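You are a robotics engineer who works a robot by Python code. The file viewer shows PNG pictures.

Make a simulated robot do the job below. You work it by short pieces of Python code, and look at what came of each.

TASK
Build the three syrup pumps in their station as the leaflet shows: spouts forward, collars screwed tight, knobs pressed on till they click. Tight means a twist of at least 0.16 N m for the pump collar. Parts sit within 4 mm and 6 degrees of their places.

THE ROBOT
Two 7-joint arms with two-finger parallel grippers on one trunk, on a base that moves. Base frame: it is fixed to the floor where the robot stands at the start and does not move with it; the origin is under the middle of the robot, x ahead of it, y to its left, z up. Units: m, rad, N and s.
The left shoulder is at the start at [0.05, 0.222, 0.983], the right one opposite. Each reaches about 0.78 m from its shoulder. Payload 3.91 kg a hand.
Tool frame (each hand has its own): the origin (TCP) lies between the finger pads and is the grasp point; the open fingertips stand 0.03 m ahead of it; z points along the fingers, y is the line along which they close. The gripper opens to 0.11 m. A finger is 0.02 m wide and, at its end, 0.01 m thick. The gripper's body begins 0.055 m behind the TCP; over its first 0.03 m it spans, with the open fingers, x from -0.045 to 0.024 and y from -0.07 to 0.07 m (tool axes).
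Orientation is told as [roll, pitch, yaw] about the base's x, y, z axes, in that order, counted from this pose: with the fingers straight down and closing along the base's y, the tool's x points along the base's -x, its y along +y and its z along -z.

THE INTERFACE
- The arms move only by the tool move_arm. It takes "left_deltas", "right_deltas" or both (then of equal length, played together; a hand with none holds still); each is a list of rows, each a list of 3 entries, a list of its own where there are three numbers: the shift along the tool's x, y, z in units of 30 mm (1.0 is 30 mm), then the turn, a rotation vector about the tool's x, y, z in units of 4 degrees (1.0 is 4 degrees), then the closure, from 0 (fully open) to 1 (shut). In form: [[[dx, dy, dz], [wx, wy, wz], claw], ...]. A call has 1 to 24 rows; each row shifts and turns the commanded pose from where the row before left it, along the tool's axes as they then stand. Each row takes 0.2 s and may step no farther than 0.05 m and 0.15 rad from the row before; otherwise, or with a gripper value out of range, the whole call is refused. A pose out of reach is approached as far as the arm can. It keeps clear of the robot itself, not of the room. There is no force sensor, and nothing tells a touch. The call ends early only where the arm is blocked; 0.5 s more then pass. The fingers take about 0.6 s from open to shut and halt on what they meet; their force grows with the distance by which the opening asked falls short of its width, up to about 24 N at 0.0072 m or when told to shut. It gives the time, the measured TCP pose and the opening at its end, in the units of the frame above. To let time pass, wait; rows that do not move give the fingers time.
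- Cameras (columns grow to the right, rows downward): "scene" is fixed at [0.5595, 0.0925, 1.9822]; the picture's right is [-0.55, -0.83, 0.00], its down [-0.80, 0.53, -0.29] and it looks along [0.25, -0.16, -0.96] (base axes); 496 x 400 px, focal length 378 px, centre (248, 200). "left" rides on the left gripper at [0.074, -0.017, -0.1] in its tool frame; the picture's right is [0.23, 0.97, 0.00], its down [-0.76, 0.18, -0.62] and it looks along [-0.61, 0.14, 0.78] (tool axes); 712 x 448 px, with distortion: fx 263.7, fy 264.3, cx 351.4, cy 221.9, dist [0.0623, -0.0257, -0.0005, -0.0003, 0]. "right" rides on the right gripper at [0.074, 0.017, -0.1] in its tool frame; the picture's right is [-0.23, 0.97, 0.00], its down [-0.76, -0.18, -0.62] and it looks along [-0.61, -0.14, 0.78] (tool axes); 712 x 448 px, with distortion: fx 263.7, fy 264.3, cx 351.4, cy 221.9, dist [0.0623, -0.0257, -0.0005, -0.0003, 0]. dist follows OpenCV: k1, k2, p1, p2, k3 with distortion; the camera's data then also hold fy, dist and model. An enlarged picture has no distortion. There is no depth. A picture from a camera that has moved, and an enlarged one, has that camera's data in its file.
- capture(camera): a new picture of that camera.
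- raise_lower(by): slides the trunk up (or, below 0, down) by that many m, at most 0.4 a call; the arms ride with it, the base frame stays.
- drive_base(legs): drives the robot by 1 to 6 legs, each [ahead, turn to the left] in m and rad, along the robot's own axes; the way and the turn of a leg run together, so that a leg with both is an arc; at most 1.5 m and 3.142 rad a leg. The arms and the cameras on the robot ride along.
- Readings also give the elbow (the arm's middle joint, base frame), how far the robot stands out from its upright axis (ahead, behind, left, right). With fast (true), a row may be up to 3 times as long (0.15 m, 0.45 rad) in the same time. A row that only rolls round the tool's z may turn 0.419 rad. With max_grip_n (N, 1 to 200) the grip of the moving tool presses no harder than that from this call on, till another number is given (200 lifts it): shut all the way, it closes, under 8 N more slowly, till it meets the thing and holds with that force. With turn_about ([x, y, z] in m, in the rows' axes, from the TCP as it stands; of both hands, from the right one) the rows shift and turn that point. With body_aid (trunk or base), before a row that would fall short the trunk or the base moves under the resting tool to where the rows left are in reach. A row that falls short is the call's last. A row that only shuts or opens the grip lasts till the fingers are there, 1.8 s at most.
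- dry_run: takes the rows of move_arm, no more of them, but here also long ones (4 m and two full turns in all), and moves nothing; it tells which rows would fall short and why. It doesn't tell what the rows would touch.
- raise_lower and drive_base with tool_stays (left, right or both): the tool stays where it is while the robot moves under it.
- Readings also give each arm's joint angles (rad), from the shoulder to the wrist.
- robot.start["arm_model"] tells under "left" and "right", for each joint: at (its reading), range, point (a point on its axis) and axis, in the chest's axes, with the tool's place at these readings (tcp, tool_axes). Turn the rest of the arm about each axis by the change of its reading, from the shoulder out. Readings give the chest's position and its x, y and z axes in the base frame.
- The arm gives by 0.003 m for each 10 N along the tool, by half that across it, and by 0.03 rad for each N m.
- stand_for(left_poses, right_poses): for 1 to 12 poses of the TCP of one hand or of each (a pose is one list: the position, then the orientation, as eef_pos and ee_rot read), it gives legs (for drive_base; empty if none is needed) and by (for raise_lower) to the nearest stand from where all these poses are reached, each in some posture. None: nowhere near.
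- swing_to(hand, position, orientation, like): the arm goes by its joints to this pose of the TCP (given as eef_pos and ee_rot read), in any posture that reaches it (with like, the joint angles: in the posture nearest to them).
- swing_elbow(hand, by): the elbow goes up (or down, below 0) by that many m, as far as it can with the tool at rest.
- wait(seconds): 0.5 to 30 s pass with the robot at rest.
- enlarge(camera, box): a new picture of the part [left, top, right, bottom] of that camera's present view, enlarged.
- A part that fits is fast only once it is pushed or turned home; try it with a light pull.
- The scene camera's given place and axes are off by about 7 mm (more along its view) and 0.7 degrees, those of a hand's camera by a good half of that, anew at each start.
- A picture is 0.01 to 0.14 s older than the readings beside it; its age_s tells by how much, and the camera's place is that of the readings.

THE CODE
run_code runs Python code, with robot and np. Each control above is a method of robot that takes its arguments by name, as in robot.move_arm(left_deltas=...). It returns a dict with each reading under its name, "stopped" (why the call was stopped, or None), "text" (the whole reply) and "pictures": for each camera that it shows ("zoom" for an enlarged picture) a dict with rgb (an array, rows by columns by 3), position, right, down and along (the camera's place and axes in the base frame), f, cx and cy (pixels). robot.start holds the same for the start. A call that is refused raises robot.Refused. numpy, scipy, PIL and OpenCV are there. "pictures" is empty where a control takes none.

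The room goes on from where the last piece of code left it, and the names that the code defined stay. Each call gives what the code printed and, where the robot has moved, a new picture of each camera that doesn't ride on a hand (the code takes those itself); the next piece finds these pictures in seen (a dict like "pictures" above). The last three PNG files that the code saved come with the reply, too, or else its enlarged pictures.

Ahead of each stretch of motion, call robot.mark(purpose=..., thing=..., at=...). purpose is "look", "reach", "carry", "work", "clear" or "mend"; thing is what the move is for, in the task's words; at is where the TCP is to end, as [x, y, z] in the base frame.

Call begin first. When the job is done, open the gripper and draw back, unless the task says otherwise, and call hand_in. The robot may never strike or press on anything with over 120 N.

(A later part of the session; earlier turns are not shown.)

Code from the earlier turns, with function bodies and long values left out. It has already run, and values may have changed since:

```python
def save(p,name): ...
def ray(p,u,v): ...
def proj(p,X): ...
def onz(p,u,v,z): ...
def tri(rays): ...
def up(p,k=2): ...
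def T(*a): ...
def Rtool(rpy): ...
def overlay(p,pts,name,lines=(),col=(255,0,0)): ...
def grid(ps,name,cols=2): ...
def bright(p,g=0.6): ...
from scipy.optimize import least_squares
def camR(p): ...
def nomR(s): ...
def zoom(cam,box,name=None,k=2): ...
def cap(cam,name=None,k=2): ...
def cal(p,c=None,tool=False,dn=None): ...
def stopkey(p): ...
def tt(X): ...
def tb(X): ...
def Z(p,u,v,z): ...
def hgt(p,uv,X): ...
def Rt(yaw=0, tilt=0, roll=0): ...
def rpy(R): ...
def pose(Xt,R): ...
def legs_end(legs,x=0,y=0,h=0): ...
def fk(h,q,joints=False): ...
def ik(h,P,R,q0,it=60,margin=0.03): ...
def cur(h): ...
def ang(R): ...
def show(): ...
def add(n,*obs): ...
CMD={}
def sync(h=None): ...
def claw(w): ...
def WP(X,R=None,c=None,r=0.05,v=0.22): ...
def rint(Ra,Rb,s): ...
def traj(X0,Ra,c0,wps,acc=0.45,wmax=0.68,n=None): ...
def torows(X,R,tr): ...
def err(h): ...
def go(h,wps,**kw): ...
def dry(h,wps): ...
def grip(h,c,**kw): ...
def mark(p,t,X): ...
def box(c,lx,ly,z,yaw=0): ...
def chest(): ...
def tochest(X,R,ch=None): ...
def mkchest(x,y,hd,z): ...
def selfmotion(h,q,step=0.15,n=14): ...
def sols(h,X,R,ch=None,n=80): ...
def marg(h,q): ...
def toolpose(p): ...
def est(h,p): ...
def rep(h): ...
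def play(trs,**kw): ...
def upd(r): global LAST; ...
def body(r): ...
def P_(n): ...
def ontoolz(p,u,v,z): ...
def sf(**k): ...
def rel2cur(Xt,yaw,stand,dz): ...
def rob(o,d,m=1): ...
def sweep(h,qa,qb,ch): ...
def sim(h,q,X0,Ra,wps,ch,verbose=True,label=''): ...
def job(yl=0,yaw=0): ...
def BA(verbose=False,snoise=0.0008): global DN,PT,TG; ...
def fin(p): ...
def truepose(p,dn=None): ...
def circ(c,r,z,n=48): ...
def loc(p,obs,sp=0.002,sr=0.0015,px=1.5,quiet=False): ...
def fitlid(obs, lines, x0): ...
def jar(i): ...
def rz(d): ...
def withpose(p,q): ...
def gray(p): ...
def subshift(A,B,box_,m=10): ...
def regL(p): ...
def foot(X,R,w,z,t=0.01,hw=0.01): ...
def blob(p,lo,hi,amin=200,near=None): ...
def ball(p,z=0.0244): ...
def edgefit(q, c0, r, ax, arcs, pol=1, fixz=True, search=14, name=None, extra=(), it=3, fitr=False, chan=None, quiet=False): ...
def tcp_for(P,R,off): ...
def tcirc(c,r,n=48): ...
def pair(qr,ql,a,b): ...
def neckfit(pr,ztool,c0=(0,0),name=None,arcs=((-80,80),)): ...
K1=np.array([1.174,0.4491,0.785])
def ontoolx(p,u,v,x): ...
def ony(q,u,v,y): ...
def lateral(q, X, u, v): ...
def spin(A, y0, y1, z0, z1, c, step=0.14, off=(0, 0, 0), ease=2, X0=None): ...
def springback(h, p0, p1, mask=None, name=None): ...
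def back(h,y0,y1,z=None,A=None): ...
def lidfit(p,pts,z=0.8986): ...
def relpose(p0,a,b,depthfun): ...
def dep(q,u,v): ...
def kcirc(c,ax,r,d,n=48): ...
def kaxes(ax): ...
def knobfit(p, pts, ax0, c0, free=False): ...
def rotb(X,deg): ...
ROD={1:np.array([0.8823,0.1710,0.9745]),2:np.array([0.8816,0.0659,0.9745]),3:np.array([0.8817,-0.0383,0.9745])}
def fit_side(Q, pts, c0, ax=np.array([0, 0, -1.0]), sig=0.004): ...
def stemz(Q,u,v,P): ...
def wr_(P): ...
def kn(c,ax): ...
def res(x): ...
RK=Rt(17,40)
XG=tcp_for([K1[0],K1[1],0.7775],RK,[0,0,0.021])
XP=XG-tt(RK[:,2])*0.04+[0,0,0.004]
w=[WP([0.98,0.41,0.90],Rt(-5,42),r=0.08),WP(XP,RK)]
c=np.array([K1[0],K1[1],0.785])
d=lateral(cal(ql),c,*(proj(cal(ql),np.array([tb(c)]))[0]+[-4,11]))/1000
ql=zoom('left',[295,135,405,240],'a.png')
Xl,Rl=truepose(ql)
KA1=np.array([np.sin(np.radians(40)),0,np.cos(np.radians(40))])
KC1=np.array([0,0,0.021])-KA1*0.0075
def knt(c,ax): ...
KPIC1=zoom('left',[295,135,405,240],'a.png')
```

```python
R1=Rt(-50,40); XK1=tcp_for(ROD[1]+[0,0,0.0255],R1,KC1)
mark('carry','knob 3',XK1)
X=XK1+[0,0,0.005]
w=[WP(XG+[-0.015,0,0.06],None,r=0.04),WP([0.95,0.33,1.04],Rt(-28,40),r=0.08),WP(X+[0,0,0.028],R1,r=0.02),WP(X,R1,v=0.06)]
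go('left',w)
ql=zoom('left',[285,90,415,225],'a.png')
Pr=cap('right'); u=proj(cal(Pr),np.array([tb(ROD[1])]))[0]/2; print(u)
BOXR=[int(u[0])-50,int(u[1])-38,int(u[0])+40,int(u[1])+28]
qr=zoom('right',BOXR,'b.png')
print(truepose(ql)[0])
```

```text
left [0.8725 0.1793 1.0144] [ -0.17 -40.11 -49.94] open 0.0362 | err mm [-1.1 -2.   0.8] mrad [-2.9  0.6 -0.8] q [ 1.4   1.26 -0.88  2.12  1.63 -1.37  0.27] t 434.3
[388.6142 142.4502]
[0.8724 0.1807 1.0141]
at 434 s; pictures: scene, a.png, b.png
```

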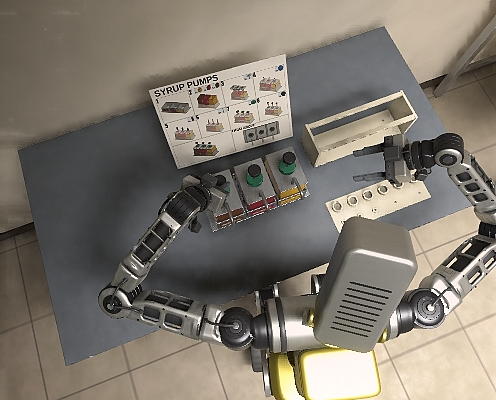

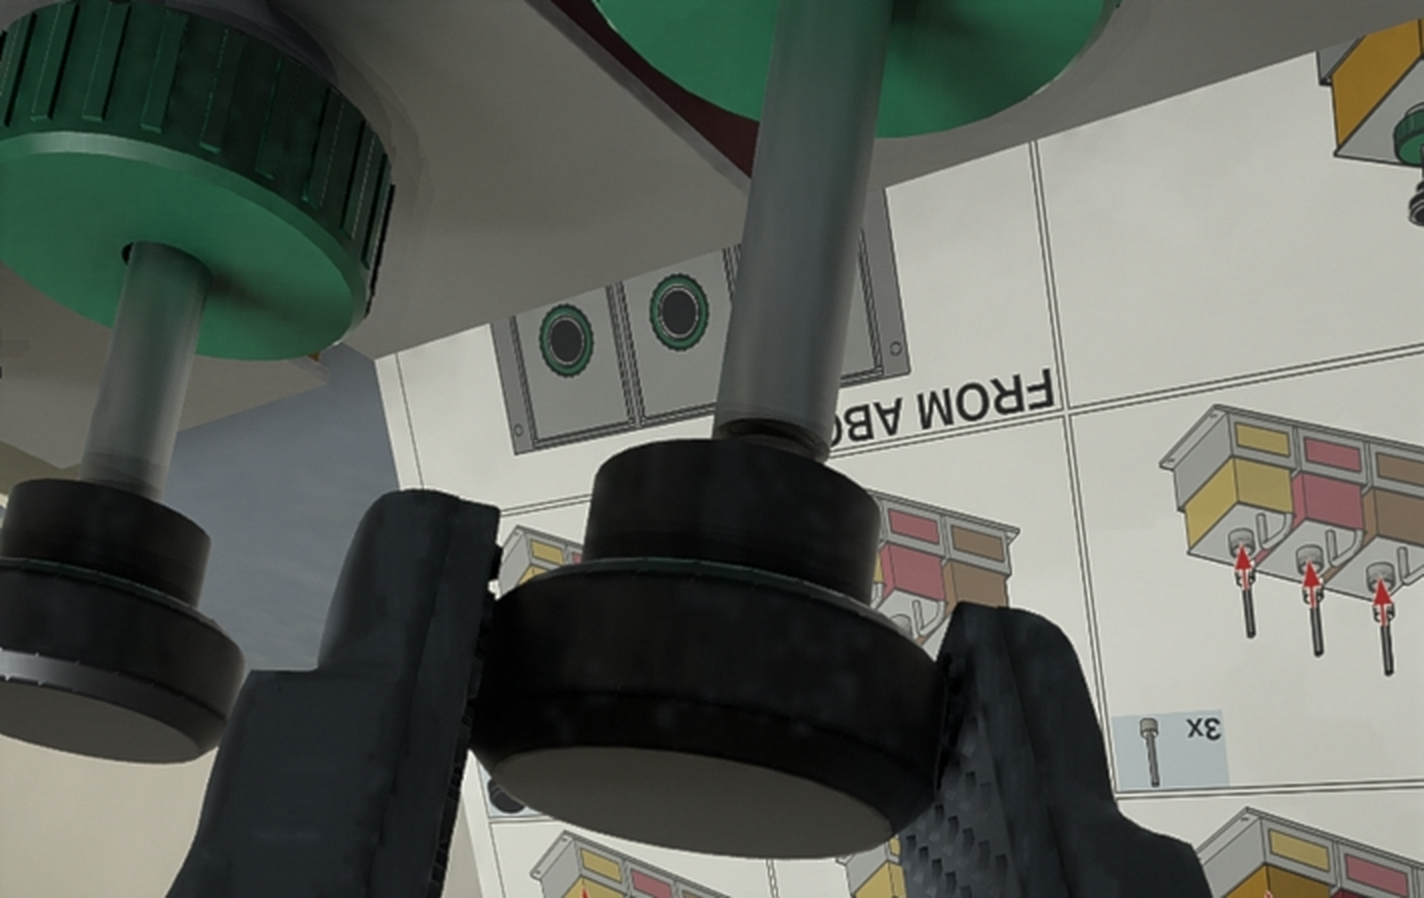

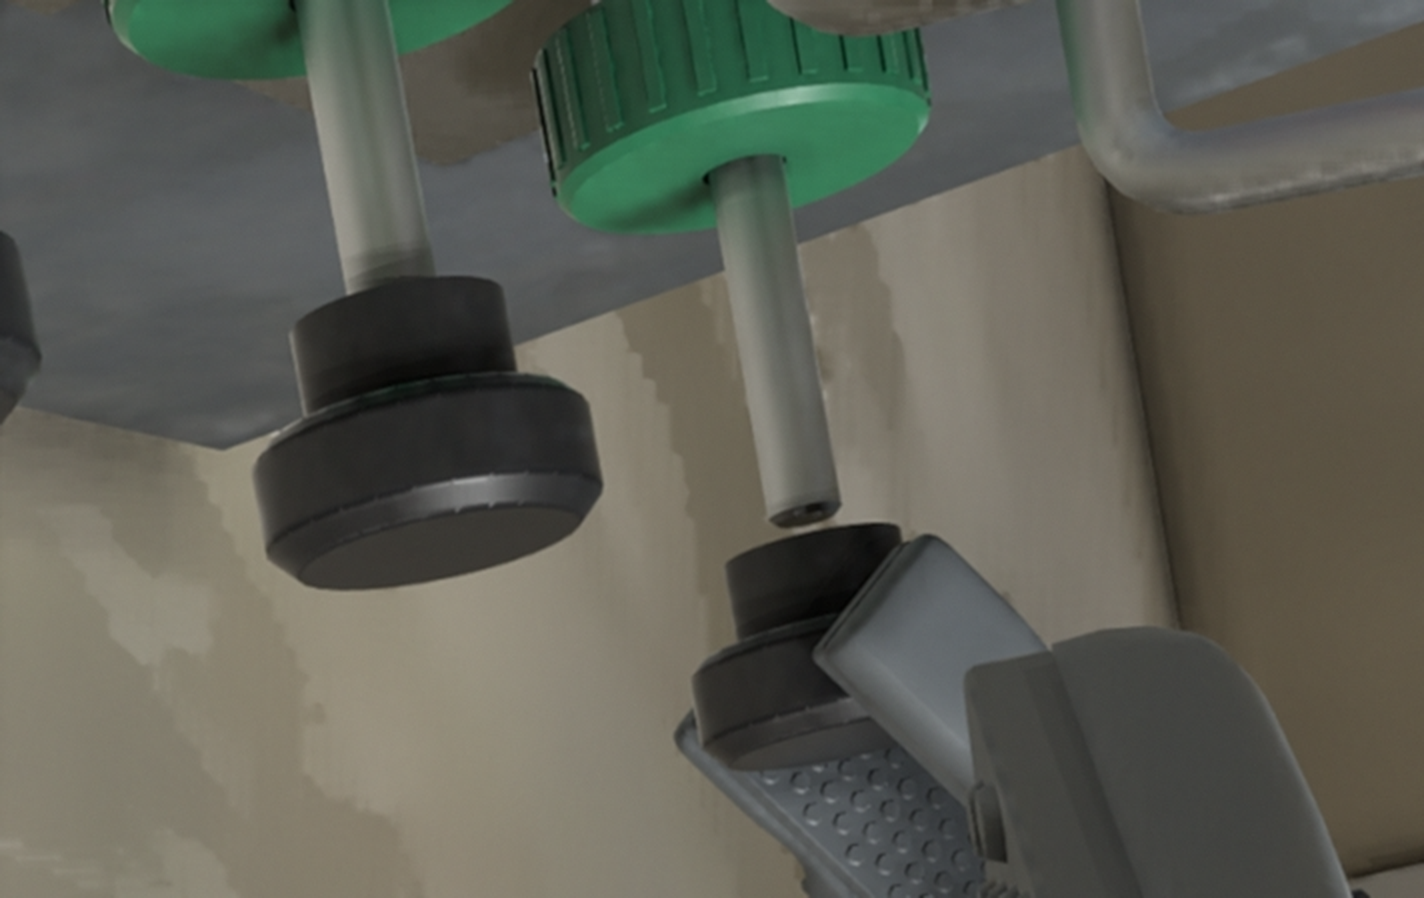

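```python
def offs(Qa,Qb,P,da,db):
    a0=proj(Qa,np.array([tb(P)]))[0]; b0=proj(Qb,np.array([tb(P)]))[0]
    s=least_squares(lambda x:np.concatenate([proj(Qa,np.array([tb(P+x)]))[0]-a0-da,proj(Qb,np.array([tb(P+x)]))[0]-b0-db]),np.zeros(3),x_scale=1e-3)
    return s.x,np.round(s.fun,1)
SB=proj(cal(ql,tool=True),np.array([KC1+KA1*0.0255]))[0]; print('stem px',SB)
d,r=offs(cal(ql),cal(qr),ROD[1],SB+[-2,0]-[770,443],np.array([813.5-805,548-514])); print(d*1000,r)
```

```text
stem px [739.4838 507.0087]
[-0.8636 -1.8432  5.5577] [-0.5 -2.7 -1.2  4.1]
at 434 s; pictures: none, as the robot has not moved
```

```python
X=CMD['left'][0]+np.array([0.0007,0.0015,-0.0035])
go('left',[WP(X,v=0.03)])
ql=zoom('left',[285,90,415,225],'a.png')
qr=zoom('right',BOXR,'b.png')
print(truepose(ql)[0])
```

```text
left [0.874  0.1824 1.0103] [ -0.17 -40.11 -49.94] open 0.0362 | err mm [-0.3 -0.4  0.2] mrad [-2.9  0.6 -0.8] q [ 1.39  1.27 -0.88  2.13  1.63 -1.36  0.26] t 434.8
[0.8751 0.1824 1.0109]
at 435 s; pictures: scene, a.png, b.png
```

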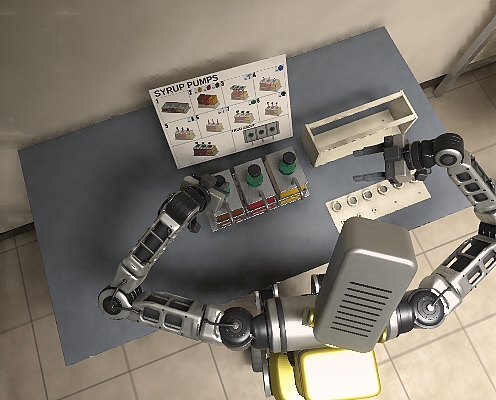

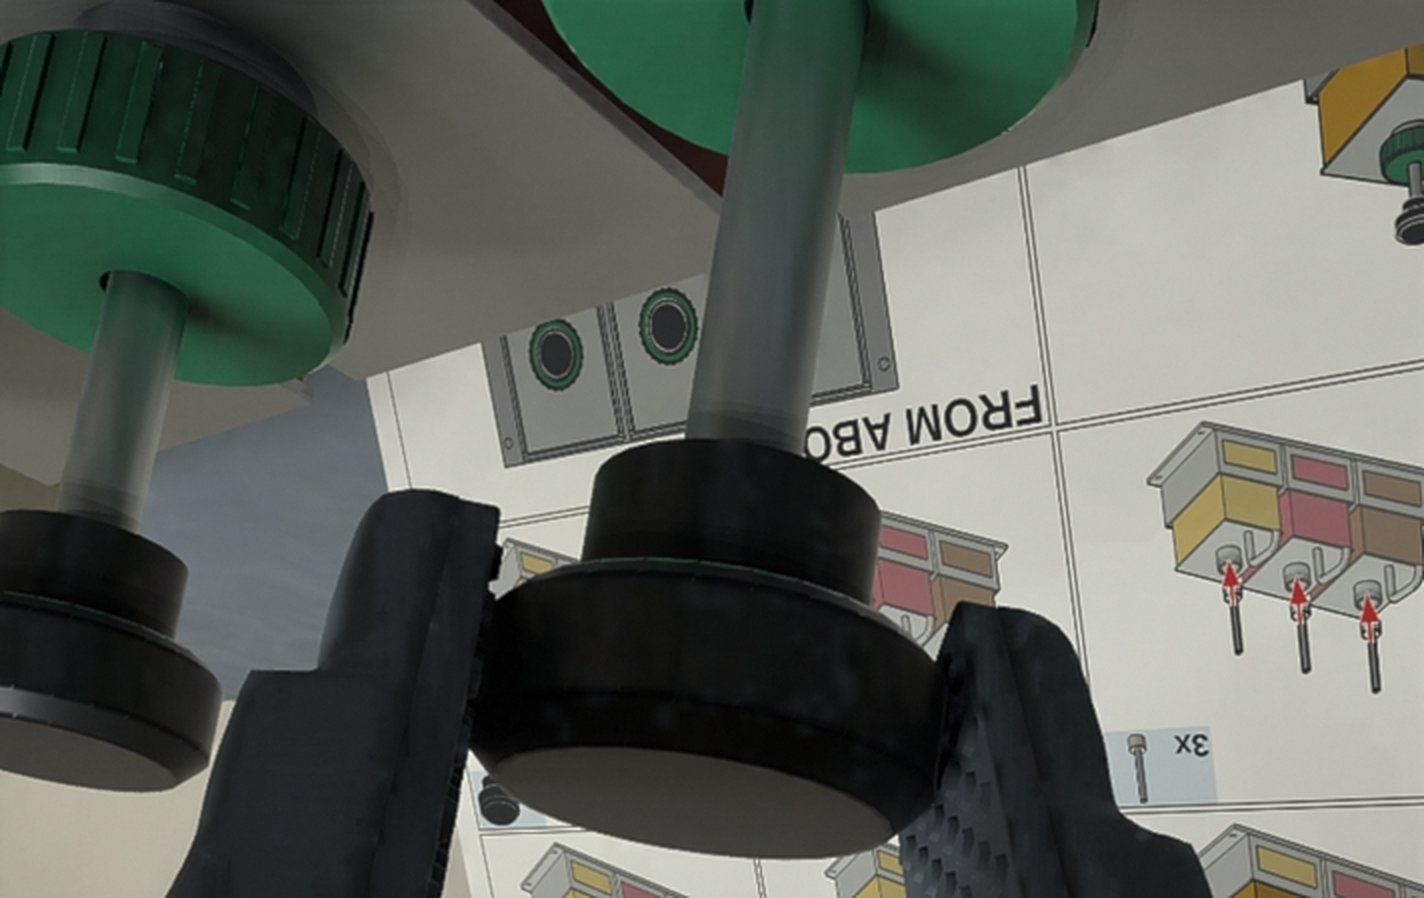

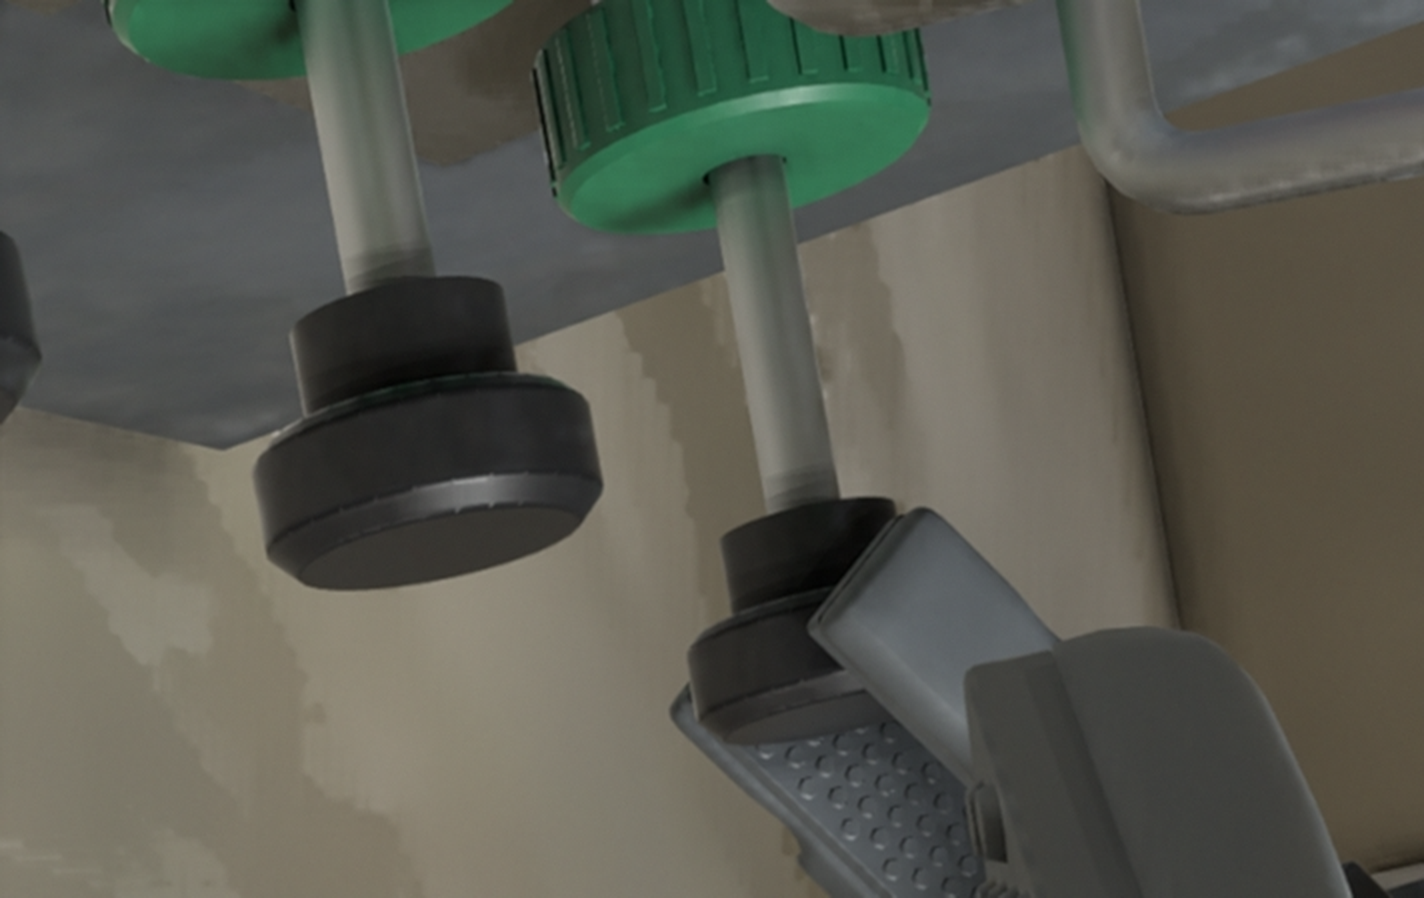

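```python
X0K=CMD['left'][0].copy()
z0=cur('left')[0][2]; e0=z0-X0K[2]
mark('work','knob 3',X0K-[0,0,0.014])
go('left',[WP(X0K-[0,0,0.010],v=0.025)])
give=cur('left')[0][2]-CMD['left'][0][2]-e0; print('give',give)
if give<0.003:
    go('left',[WP(X0K-[0,0,0.022],v=0.025)])
    print('give',cur('left')[0][2]-CMD['left'][0][2]-e0,'down',z0-cur('left')[0][2])
ql=zoom('left',[285,90,415,225],'a.png')
qr=zoom('right',BOXR,'b.png')
print(truepose(ql)[0])
```

```text
left [0.873  0.1833 1.0008] [ -0.17 -40.11 -49.94] open 0.0362 | err mm [-1.4  0.5  0.7] mrad [-2.9  0.6 -0.8] q [ 1.37  1.28 -0.89  2.14  1.62 -1.33  0.26] t 435.7
give 0.0004999999999999449
left [0.8742 0.1819 0.9978] [  0.17 -41.25 -49.99] open 0.0362 | err mm [-0.1 -0.9  9.7] mrad [-15.3 -15.8   2.1] q [ 1.35  1.3  -0.89  2.16  1.6  -1.29  0.26] t 436.8
give 0.009500000000000175 down 0.012499999999999845
[0.8739 0.1831 0.9988]
at 437 s; pictures: scene, a.png, b.png
```

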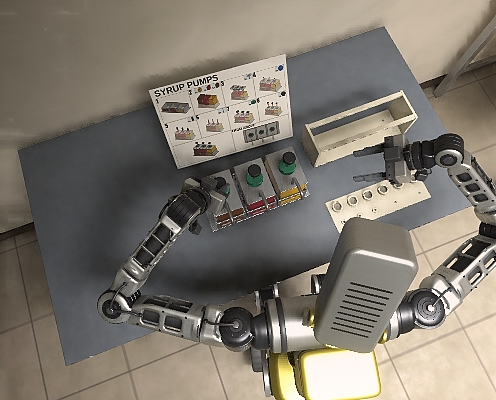

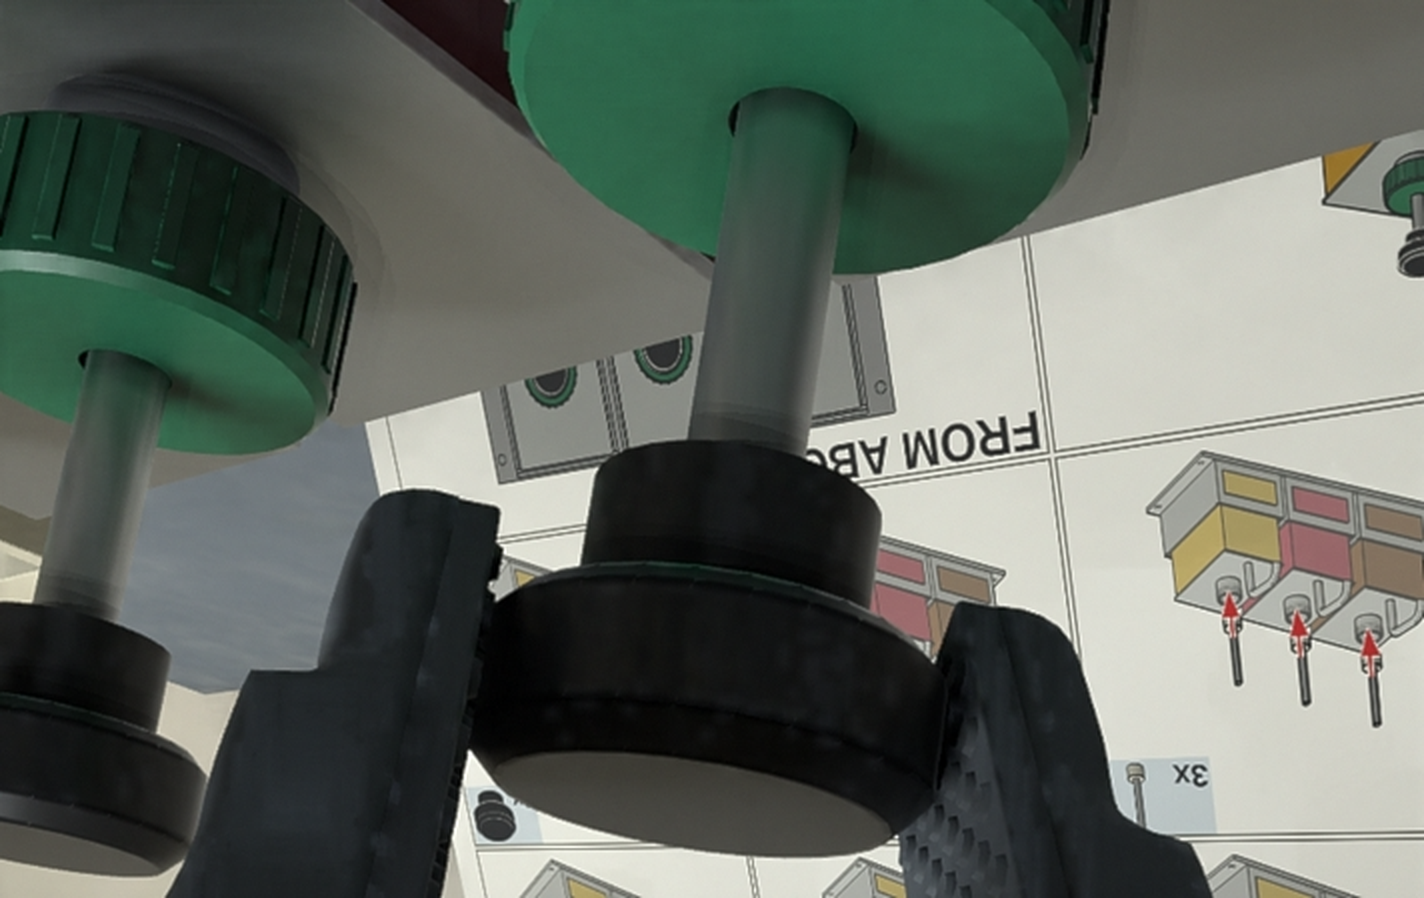

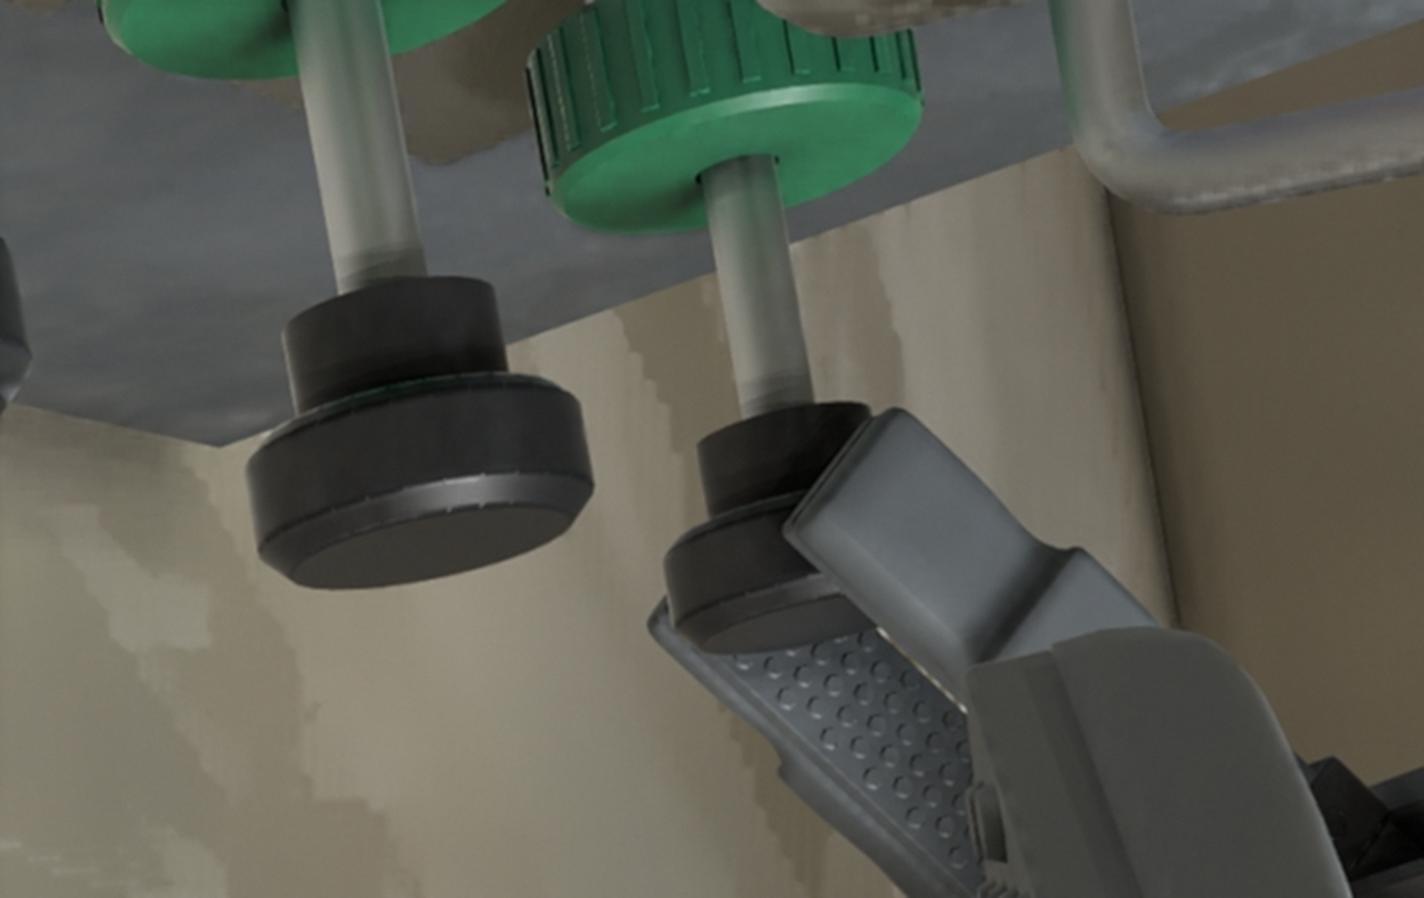

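```python
go('left',[WP(X0K+[0,0,0.003],v=0.04)])
ql=zoom('left',[285,90,415,225],'a.png')
qr=zoom('right',BOXR,'b.png')
print(truepose(ql)[0])
```

```text
left [0.8749 0.1819 1.0135] [ -0.34 -40.22 -49.76] open 0.0362 | err mm [ 0.6 -1.   0.4] mrad [-5.9  1.   0.3] q [ 1.39  1.26 -0.87  2.12  1.63 -1.37  0.26] t 438.0
[0.8759 0.182  1.0139]
at 438 s; pictures: scene, a.png, b.png
```

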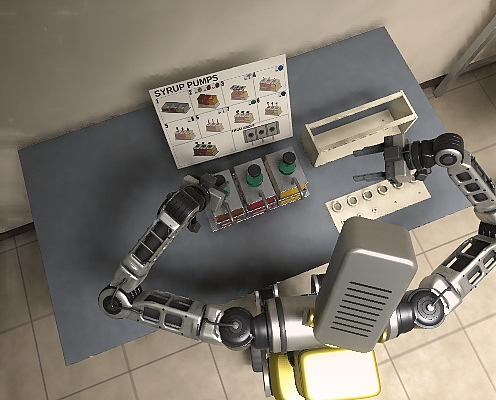

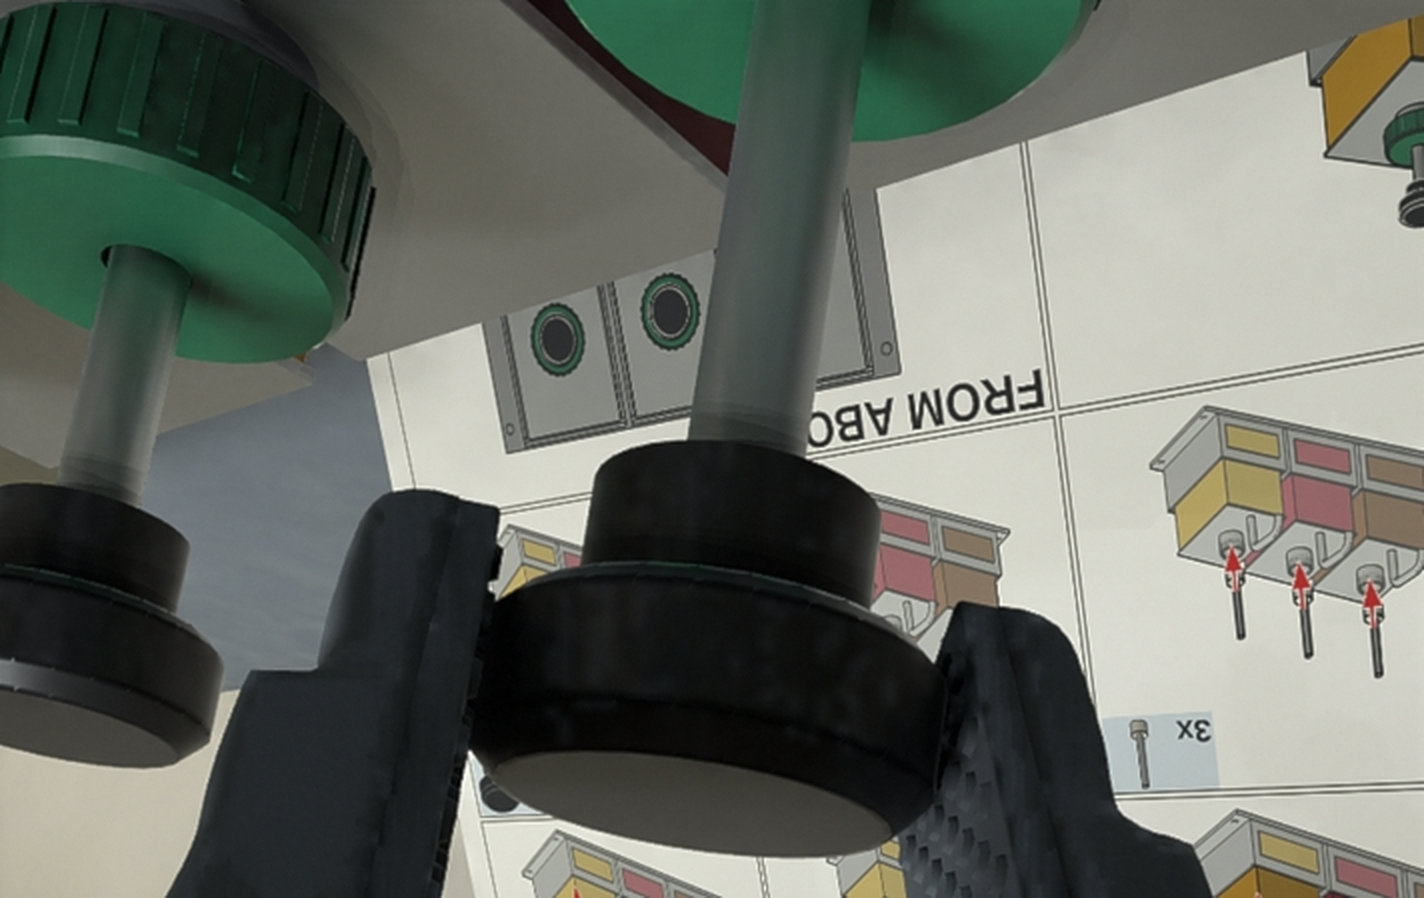

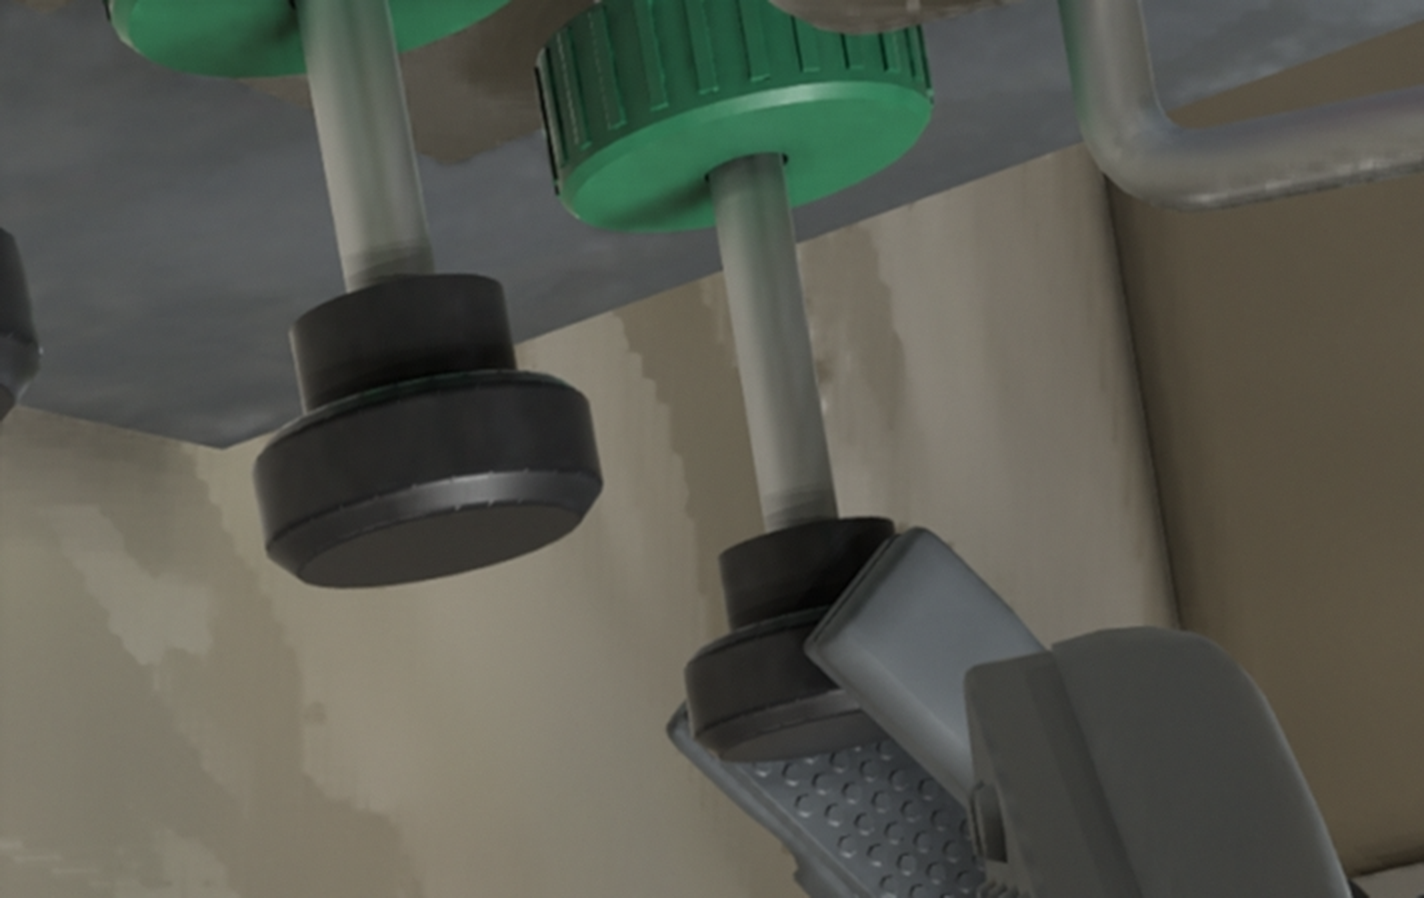

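```python
go('left',[WP(X0K+[0,0,-0.0150],v=0.04)])
qs=zoom('right',BOXR)
FL=np.array([0.77,0.33,1.08]); RFL=Rt(-58,38)
mark('clear','knob 3',FL)
X=CMD['left'][0]+[0,0,0.0015]
play({'left':[dict(X=X,R=CMD['left'][1],c=claw(0.06))]*2})
go('left',[WP(X-tt(R1[:,2])*0.05+[0,0,0.005],None,r=0.025),WP(FL,RFL)])
ql=zoom('left',[230,10,470,190],'a.png')
qr=zoom('right',[240,0,480,180],'b.png')
qs=zoom('scene',[190,135,320,240],'c.png',k=3)
show()
```

```text
left [0.8732 0.1822 0.9972] [  0.   -40.74 -49.88] open 0.0362 | err mm [-1.1 -0.6  2.1] mrad [-9.8 -8.3  2.1] q [ 1.34  1.29 -0.88  2.15  1.61 -1.31  0.26] t 438.8
left [0.8733 0.1824 0.9961] [ -0.17 -40.39 -49.71] open 0.0602 | err mm [-1.1 -0.5 -0.5] mrad [-6.7 -2.7  3.2] q [ 1.34  1.29 -0.88  2.15  1.61 -1.31  0.26] t 439.5
left [0.7686 0.3282 1.0793] [ -0.17 -37.99 -58.01] open 0.0602 | err mm [-1.4 -1.8 -0.7] mrad [-1.1  2.1 -2.1] q [ 1.52  1.8  -0.74  2.08  2.22 -1.59 -0.24] t 441.2
left [0.7686 0.3282 1.0793] [ -0.17 -37.99 -58.01] open 0.0602 q [ 1.52  1.8  -0.74  2.08  2.22 -1.59 -0.24] elbow [0.5262 0.5547 1.0434]
right [ 0.7607 -0.189   1.0806] [ -0.29 -54.95  65.34] open 0.0585 q [ 1.54  1.04 -0.97  1.87  2.19 -1.27 -0.47] elbow [ 0.4825 -0.4524  1.0388]
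t 441.2 base [0.3976 0.0583] -14.9 chest z 1.0288
at 441 s; pictures: scene, a.png, b.png, c.png
```

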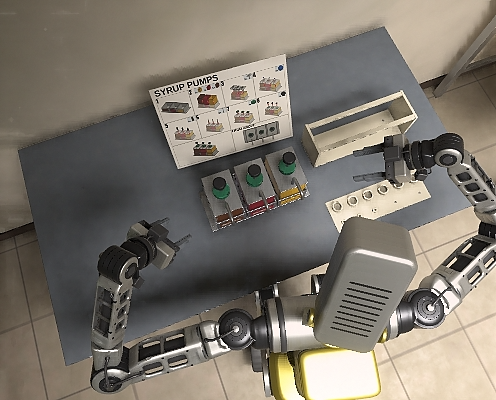

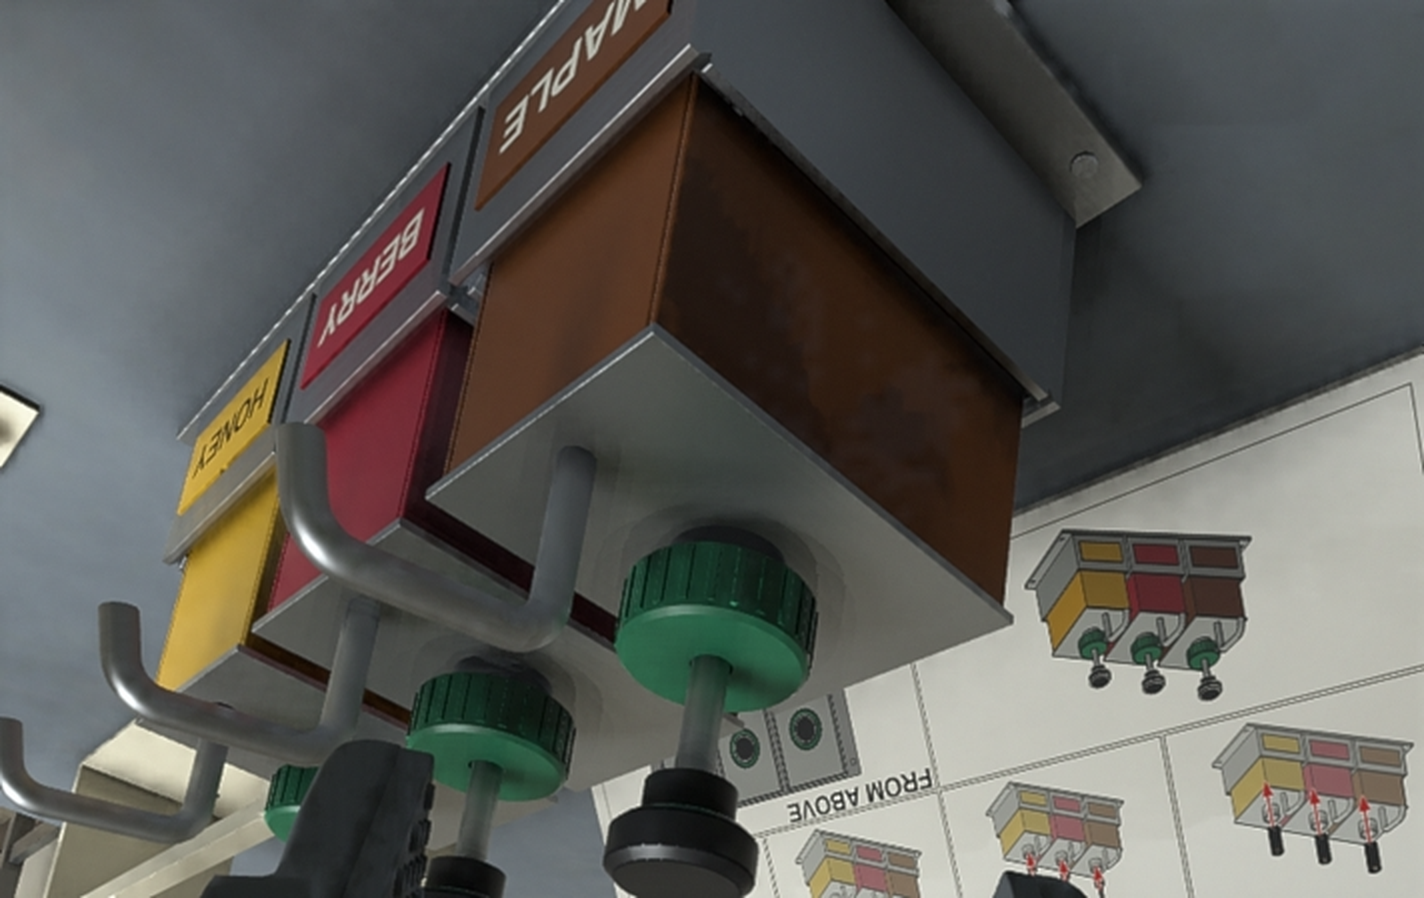

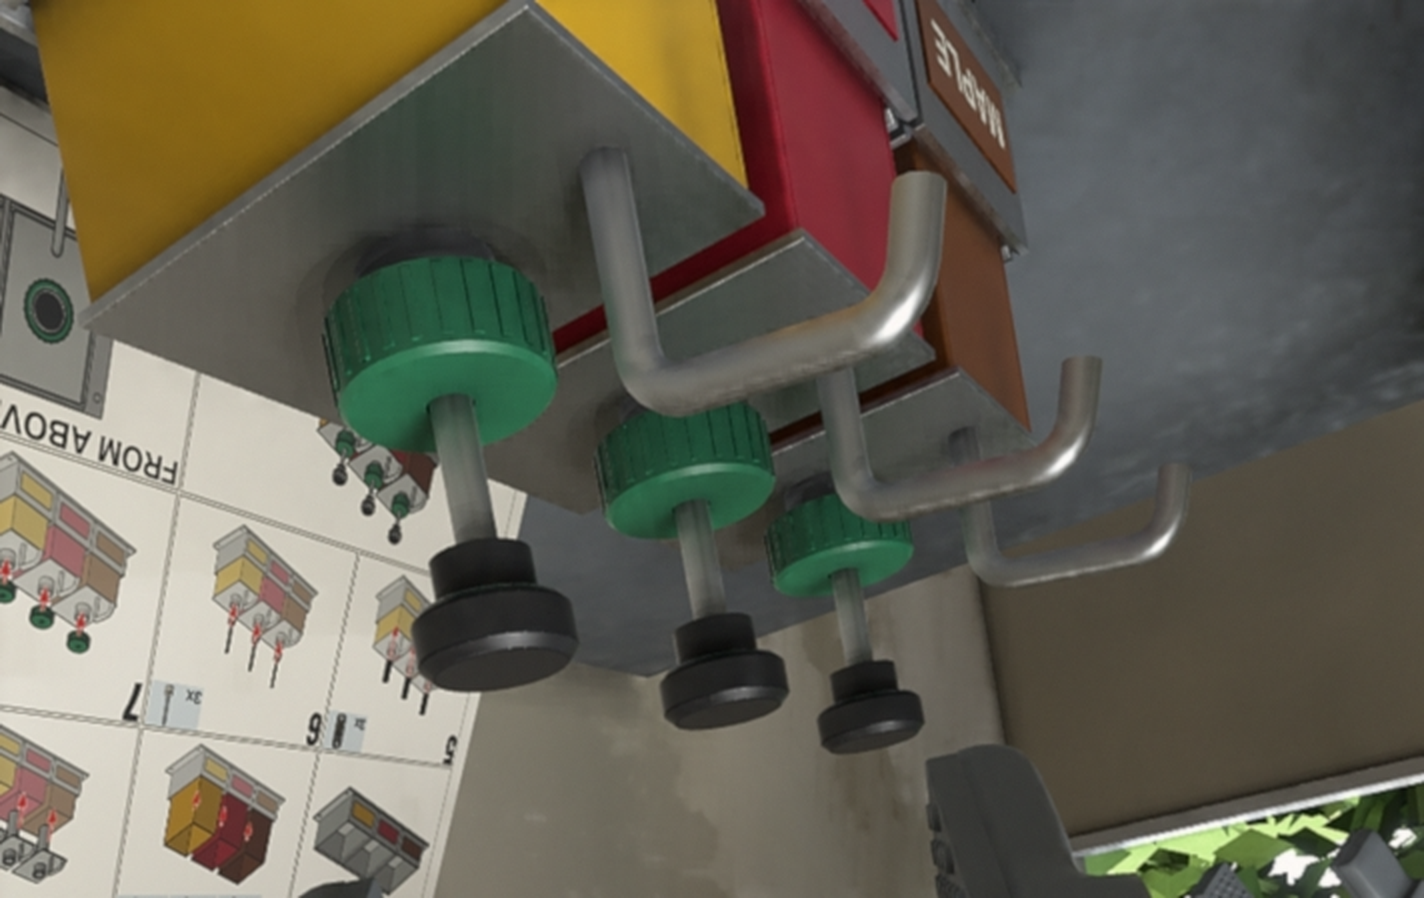

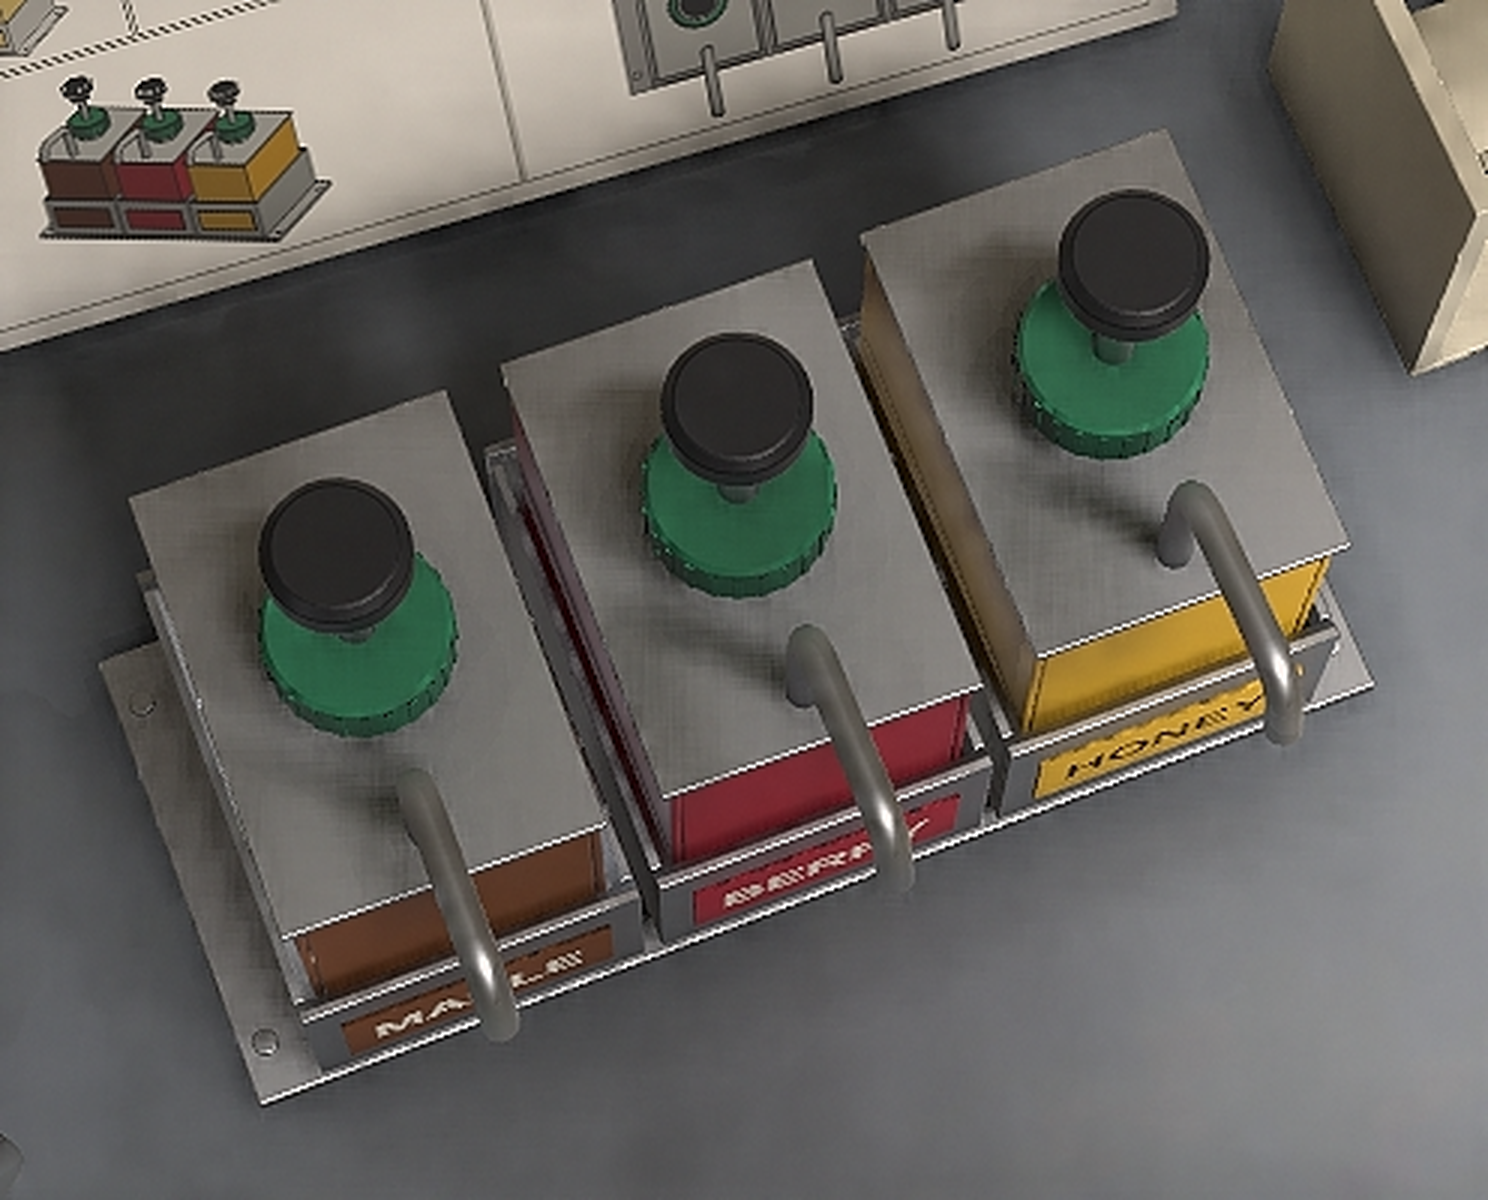

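```python
for nm,c in (('maple',dict(FL=(284,934),FR=(606,822),BL=(130,497),BR=(445,390))),('berry',dict(FL=(665,795),FR=(983,684),BL=(501,366),BR=(810,259))),('honey',dict(FL=(1036,655),FR=(1349,541),BL=(860,236),BR=(1165,129)))):
    print(nm,lidfit(qs,c))
L=[]
for i in (1,2,3): L+=kn(ROD[i]+[0,0,0.0135],[0,0,-1])+[[tb(P) for P in kcirc(ROD[i],[0,0,-1],0.0235,0.046)]]
qr=zoom('right',[290,50,440,160]); overlay(cal(qr),[],'b.png',L)
ql=zoom('left',[270,100,420,215]); overlay(cal(ql),[],'a.png',L)
zoom('left',[395,105,450,160],'c.png');
```

```text
maple (array([0.8822, 0.1711]), np.float64(-1.12), np.float64(0.9))
berry (array([0.8814, 0.0657]), np.float64(-1.0), np.float64(0.7))
honey (array([ 0.8819, -0.039 ]), np.float64(-0.57), np.float64(0.7))
at 441 s; pictures: b.png, a.png, c.png
```

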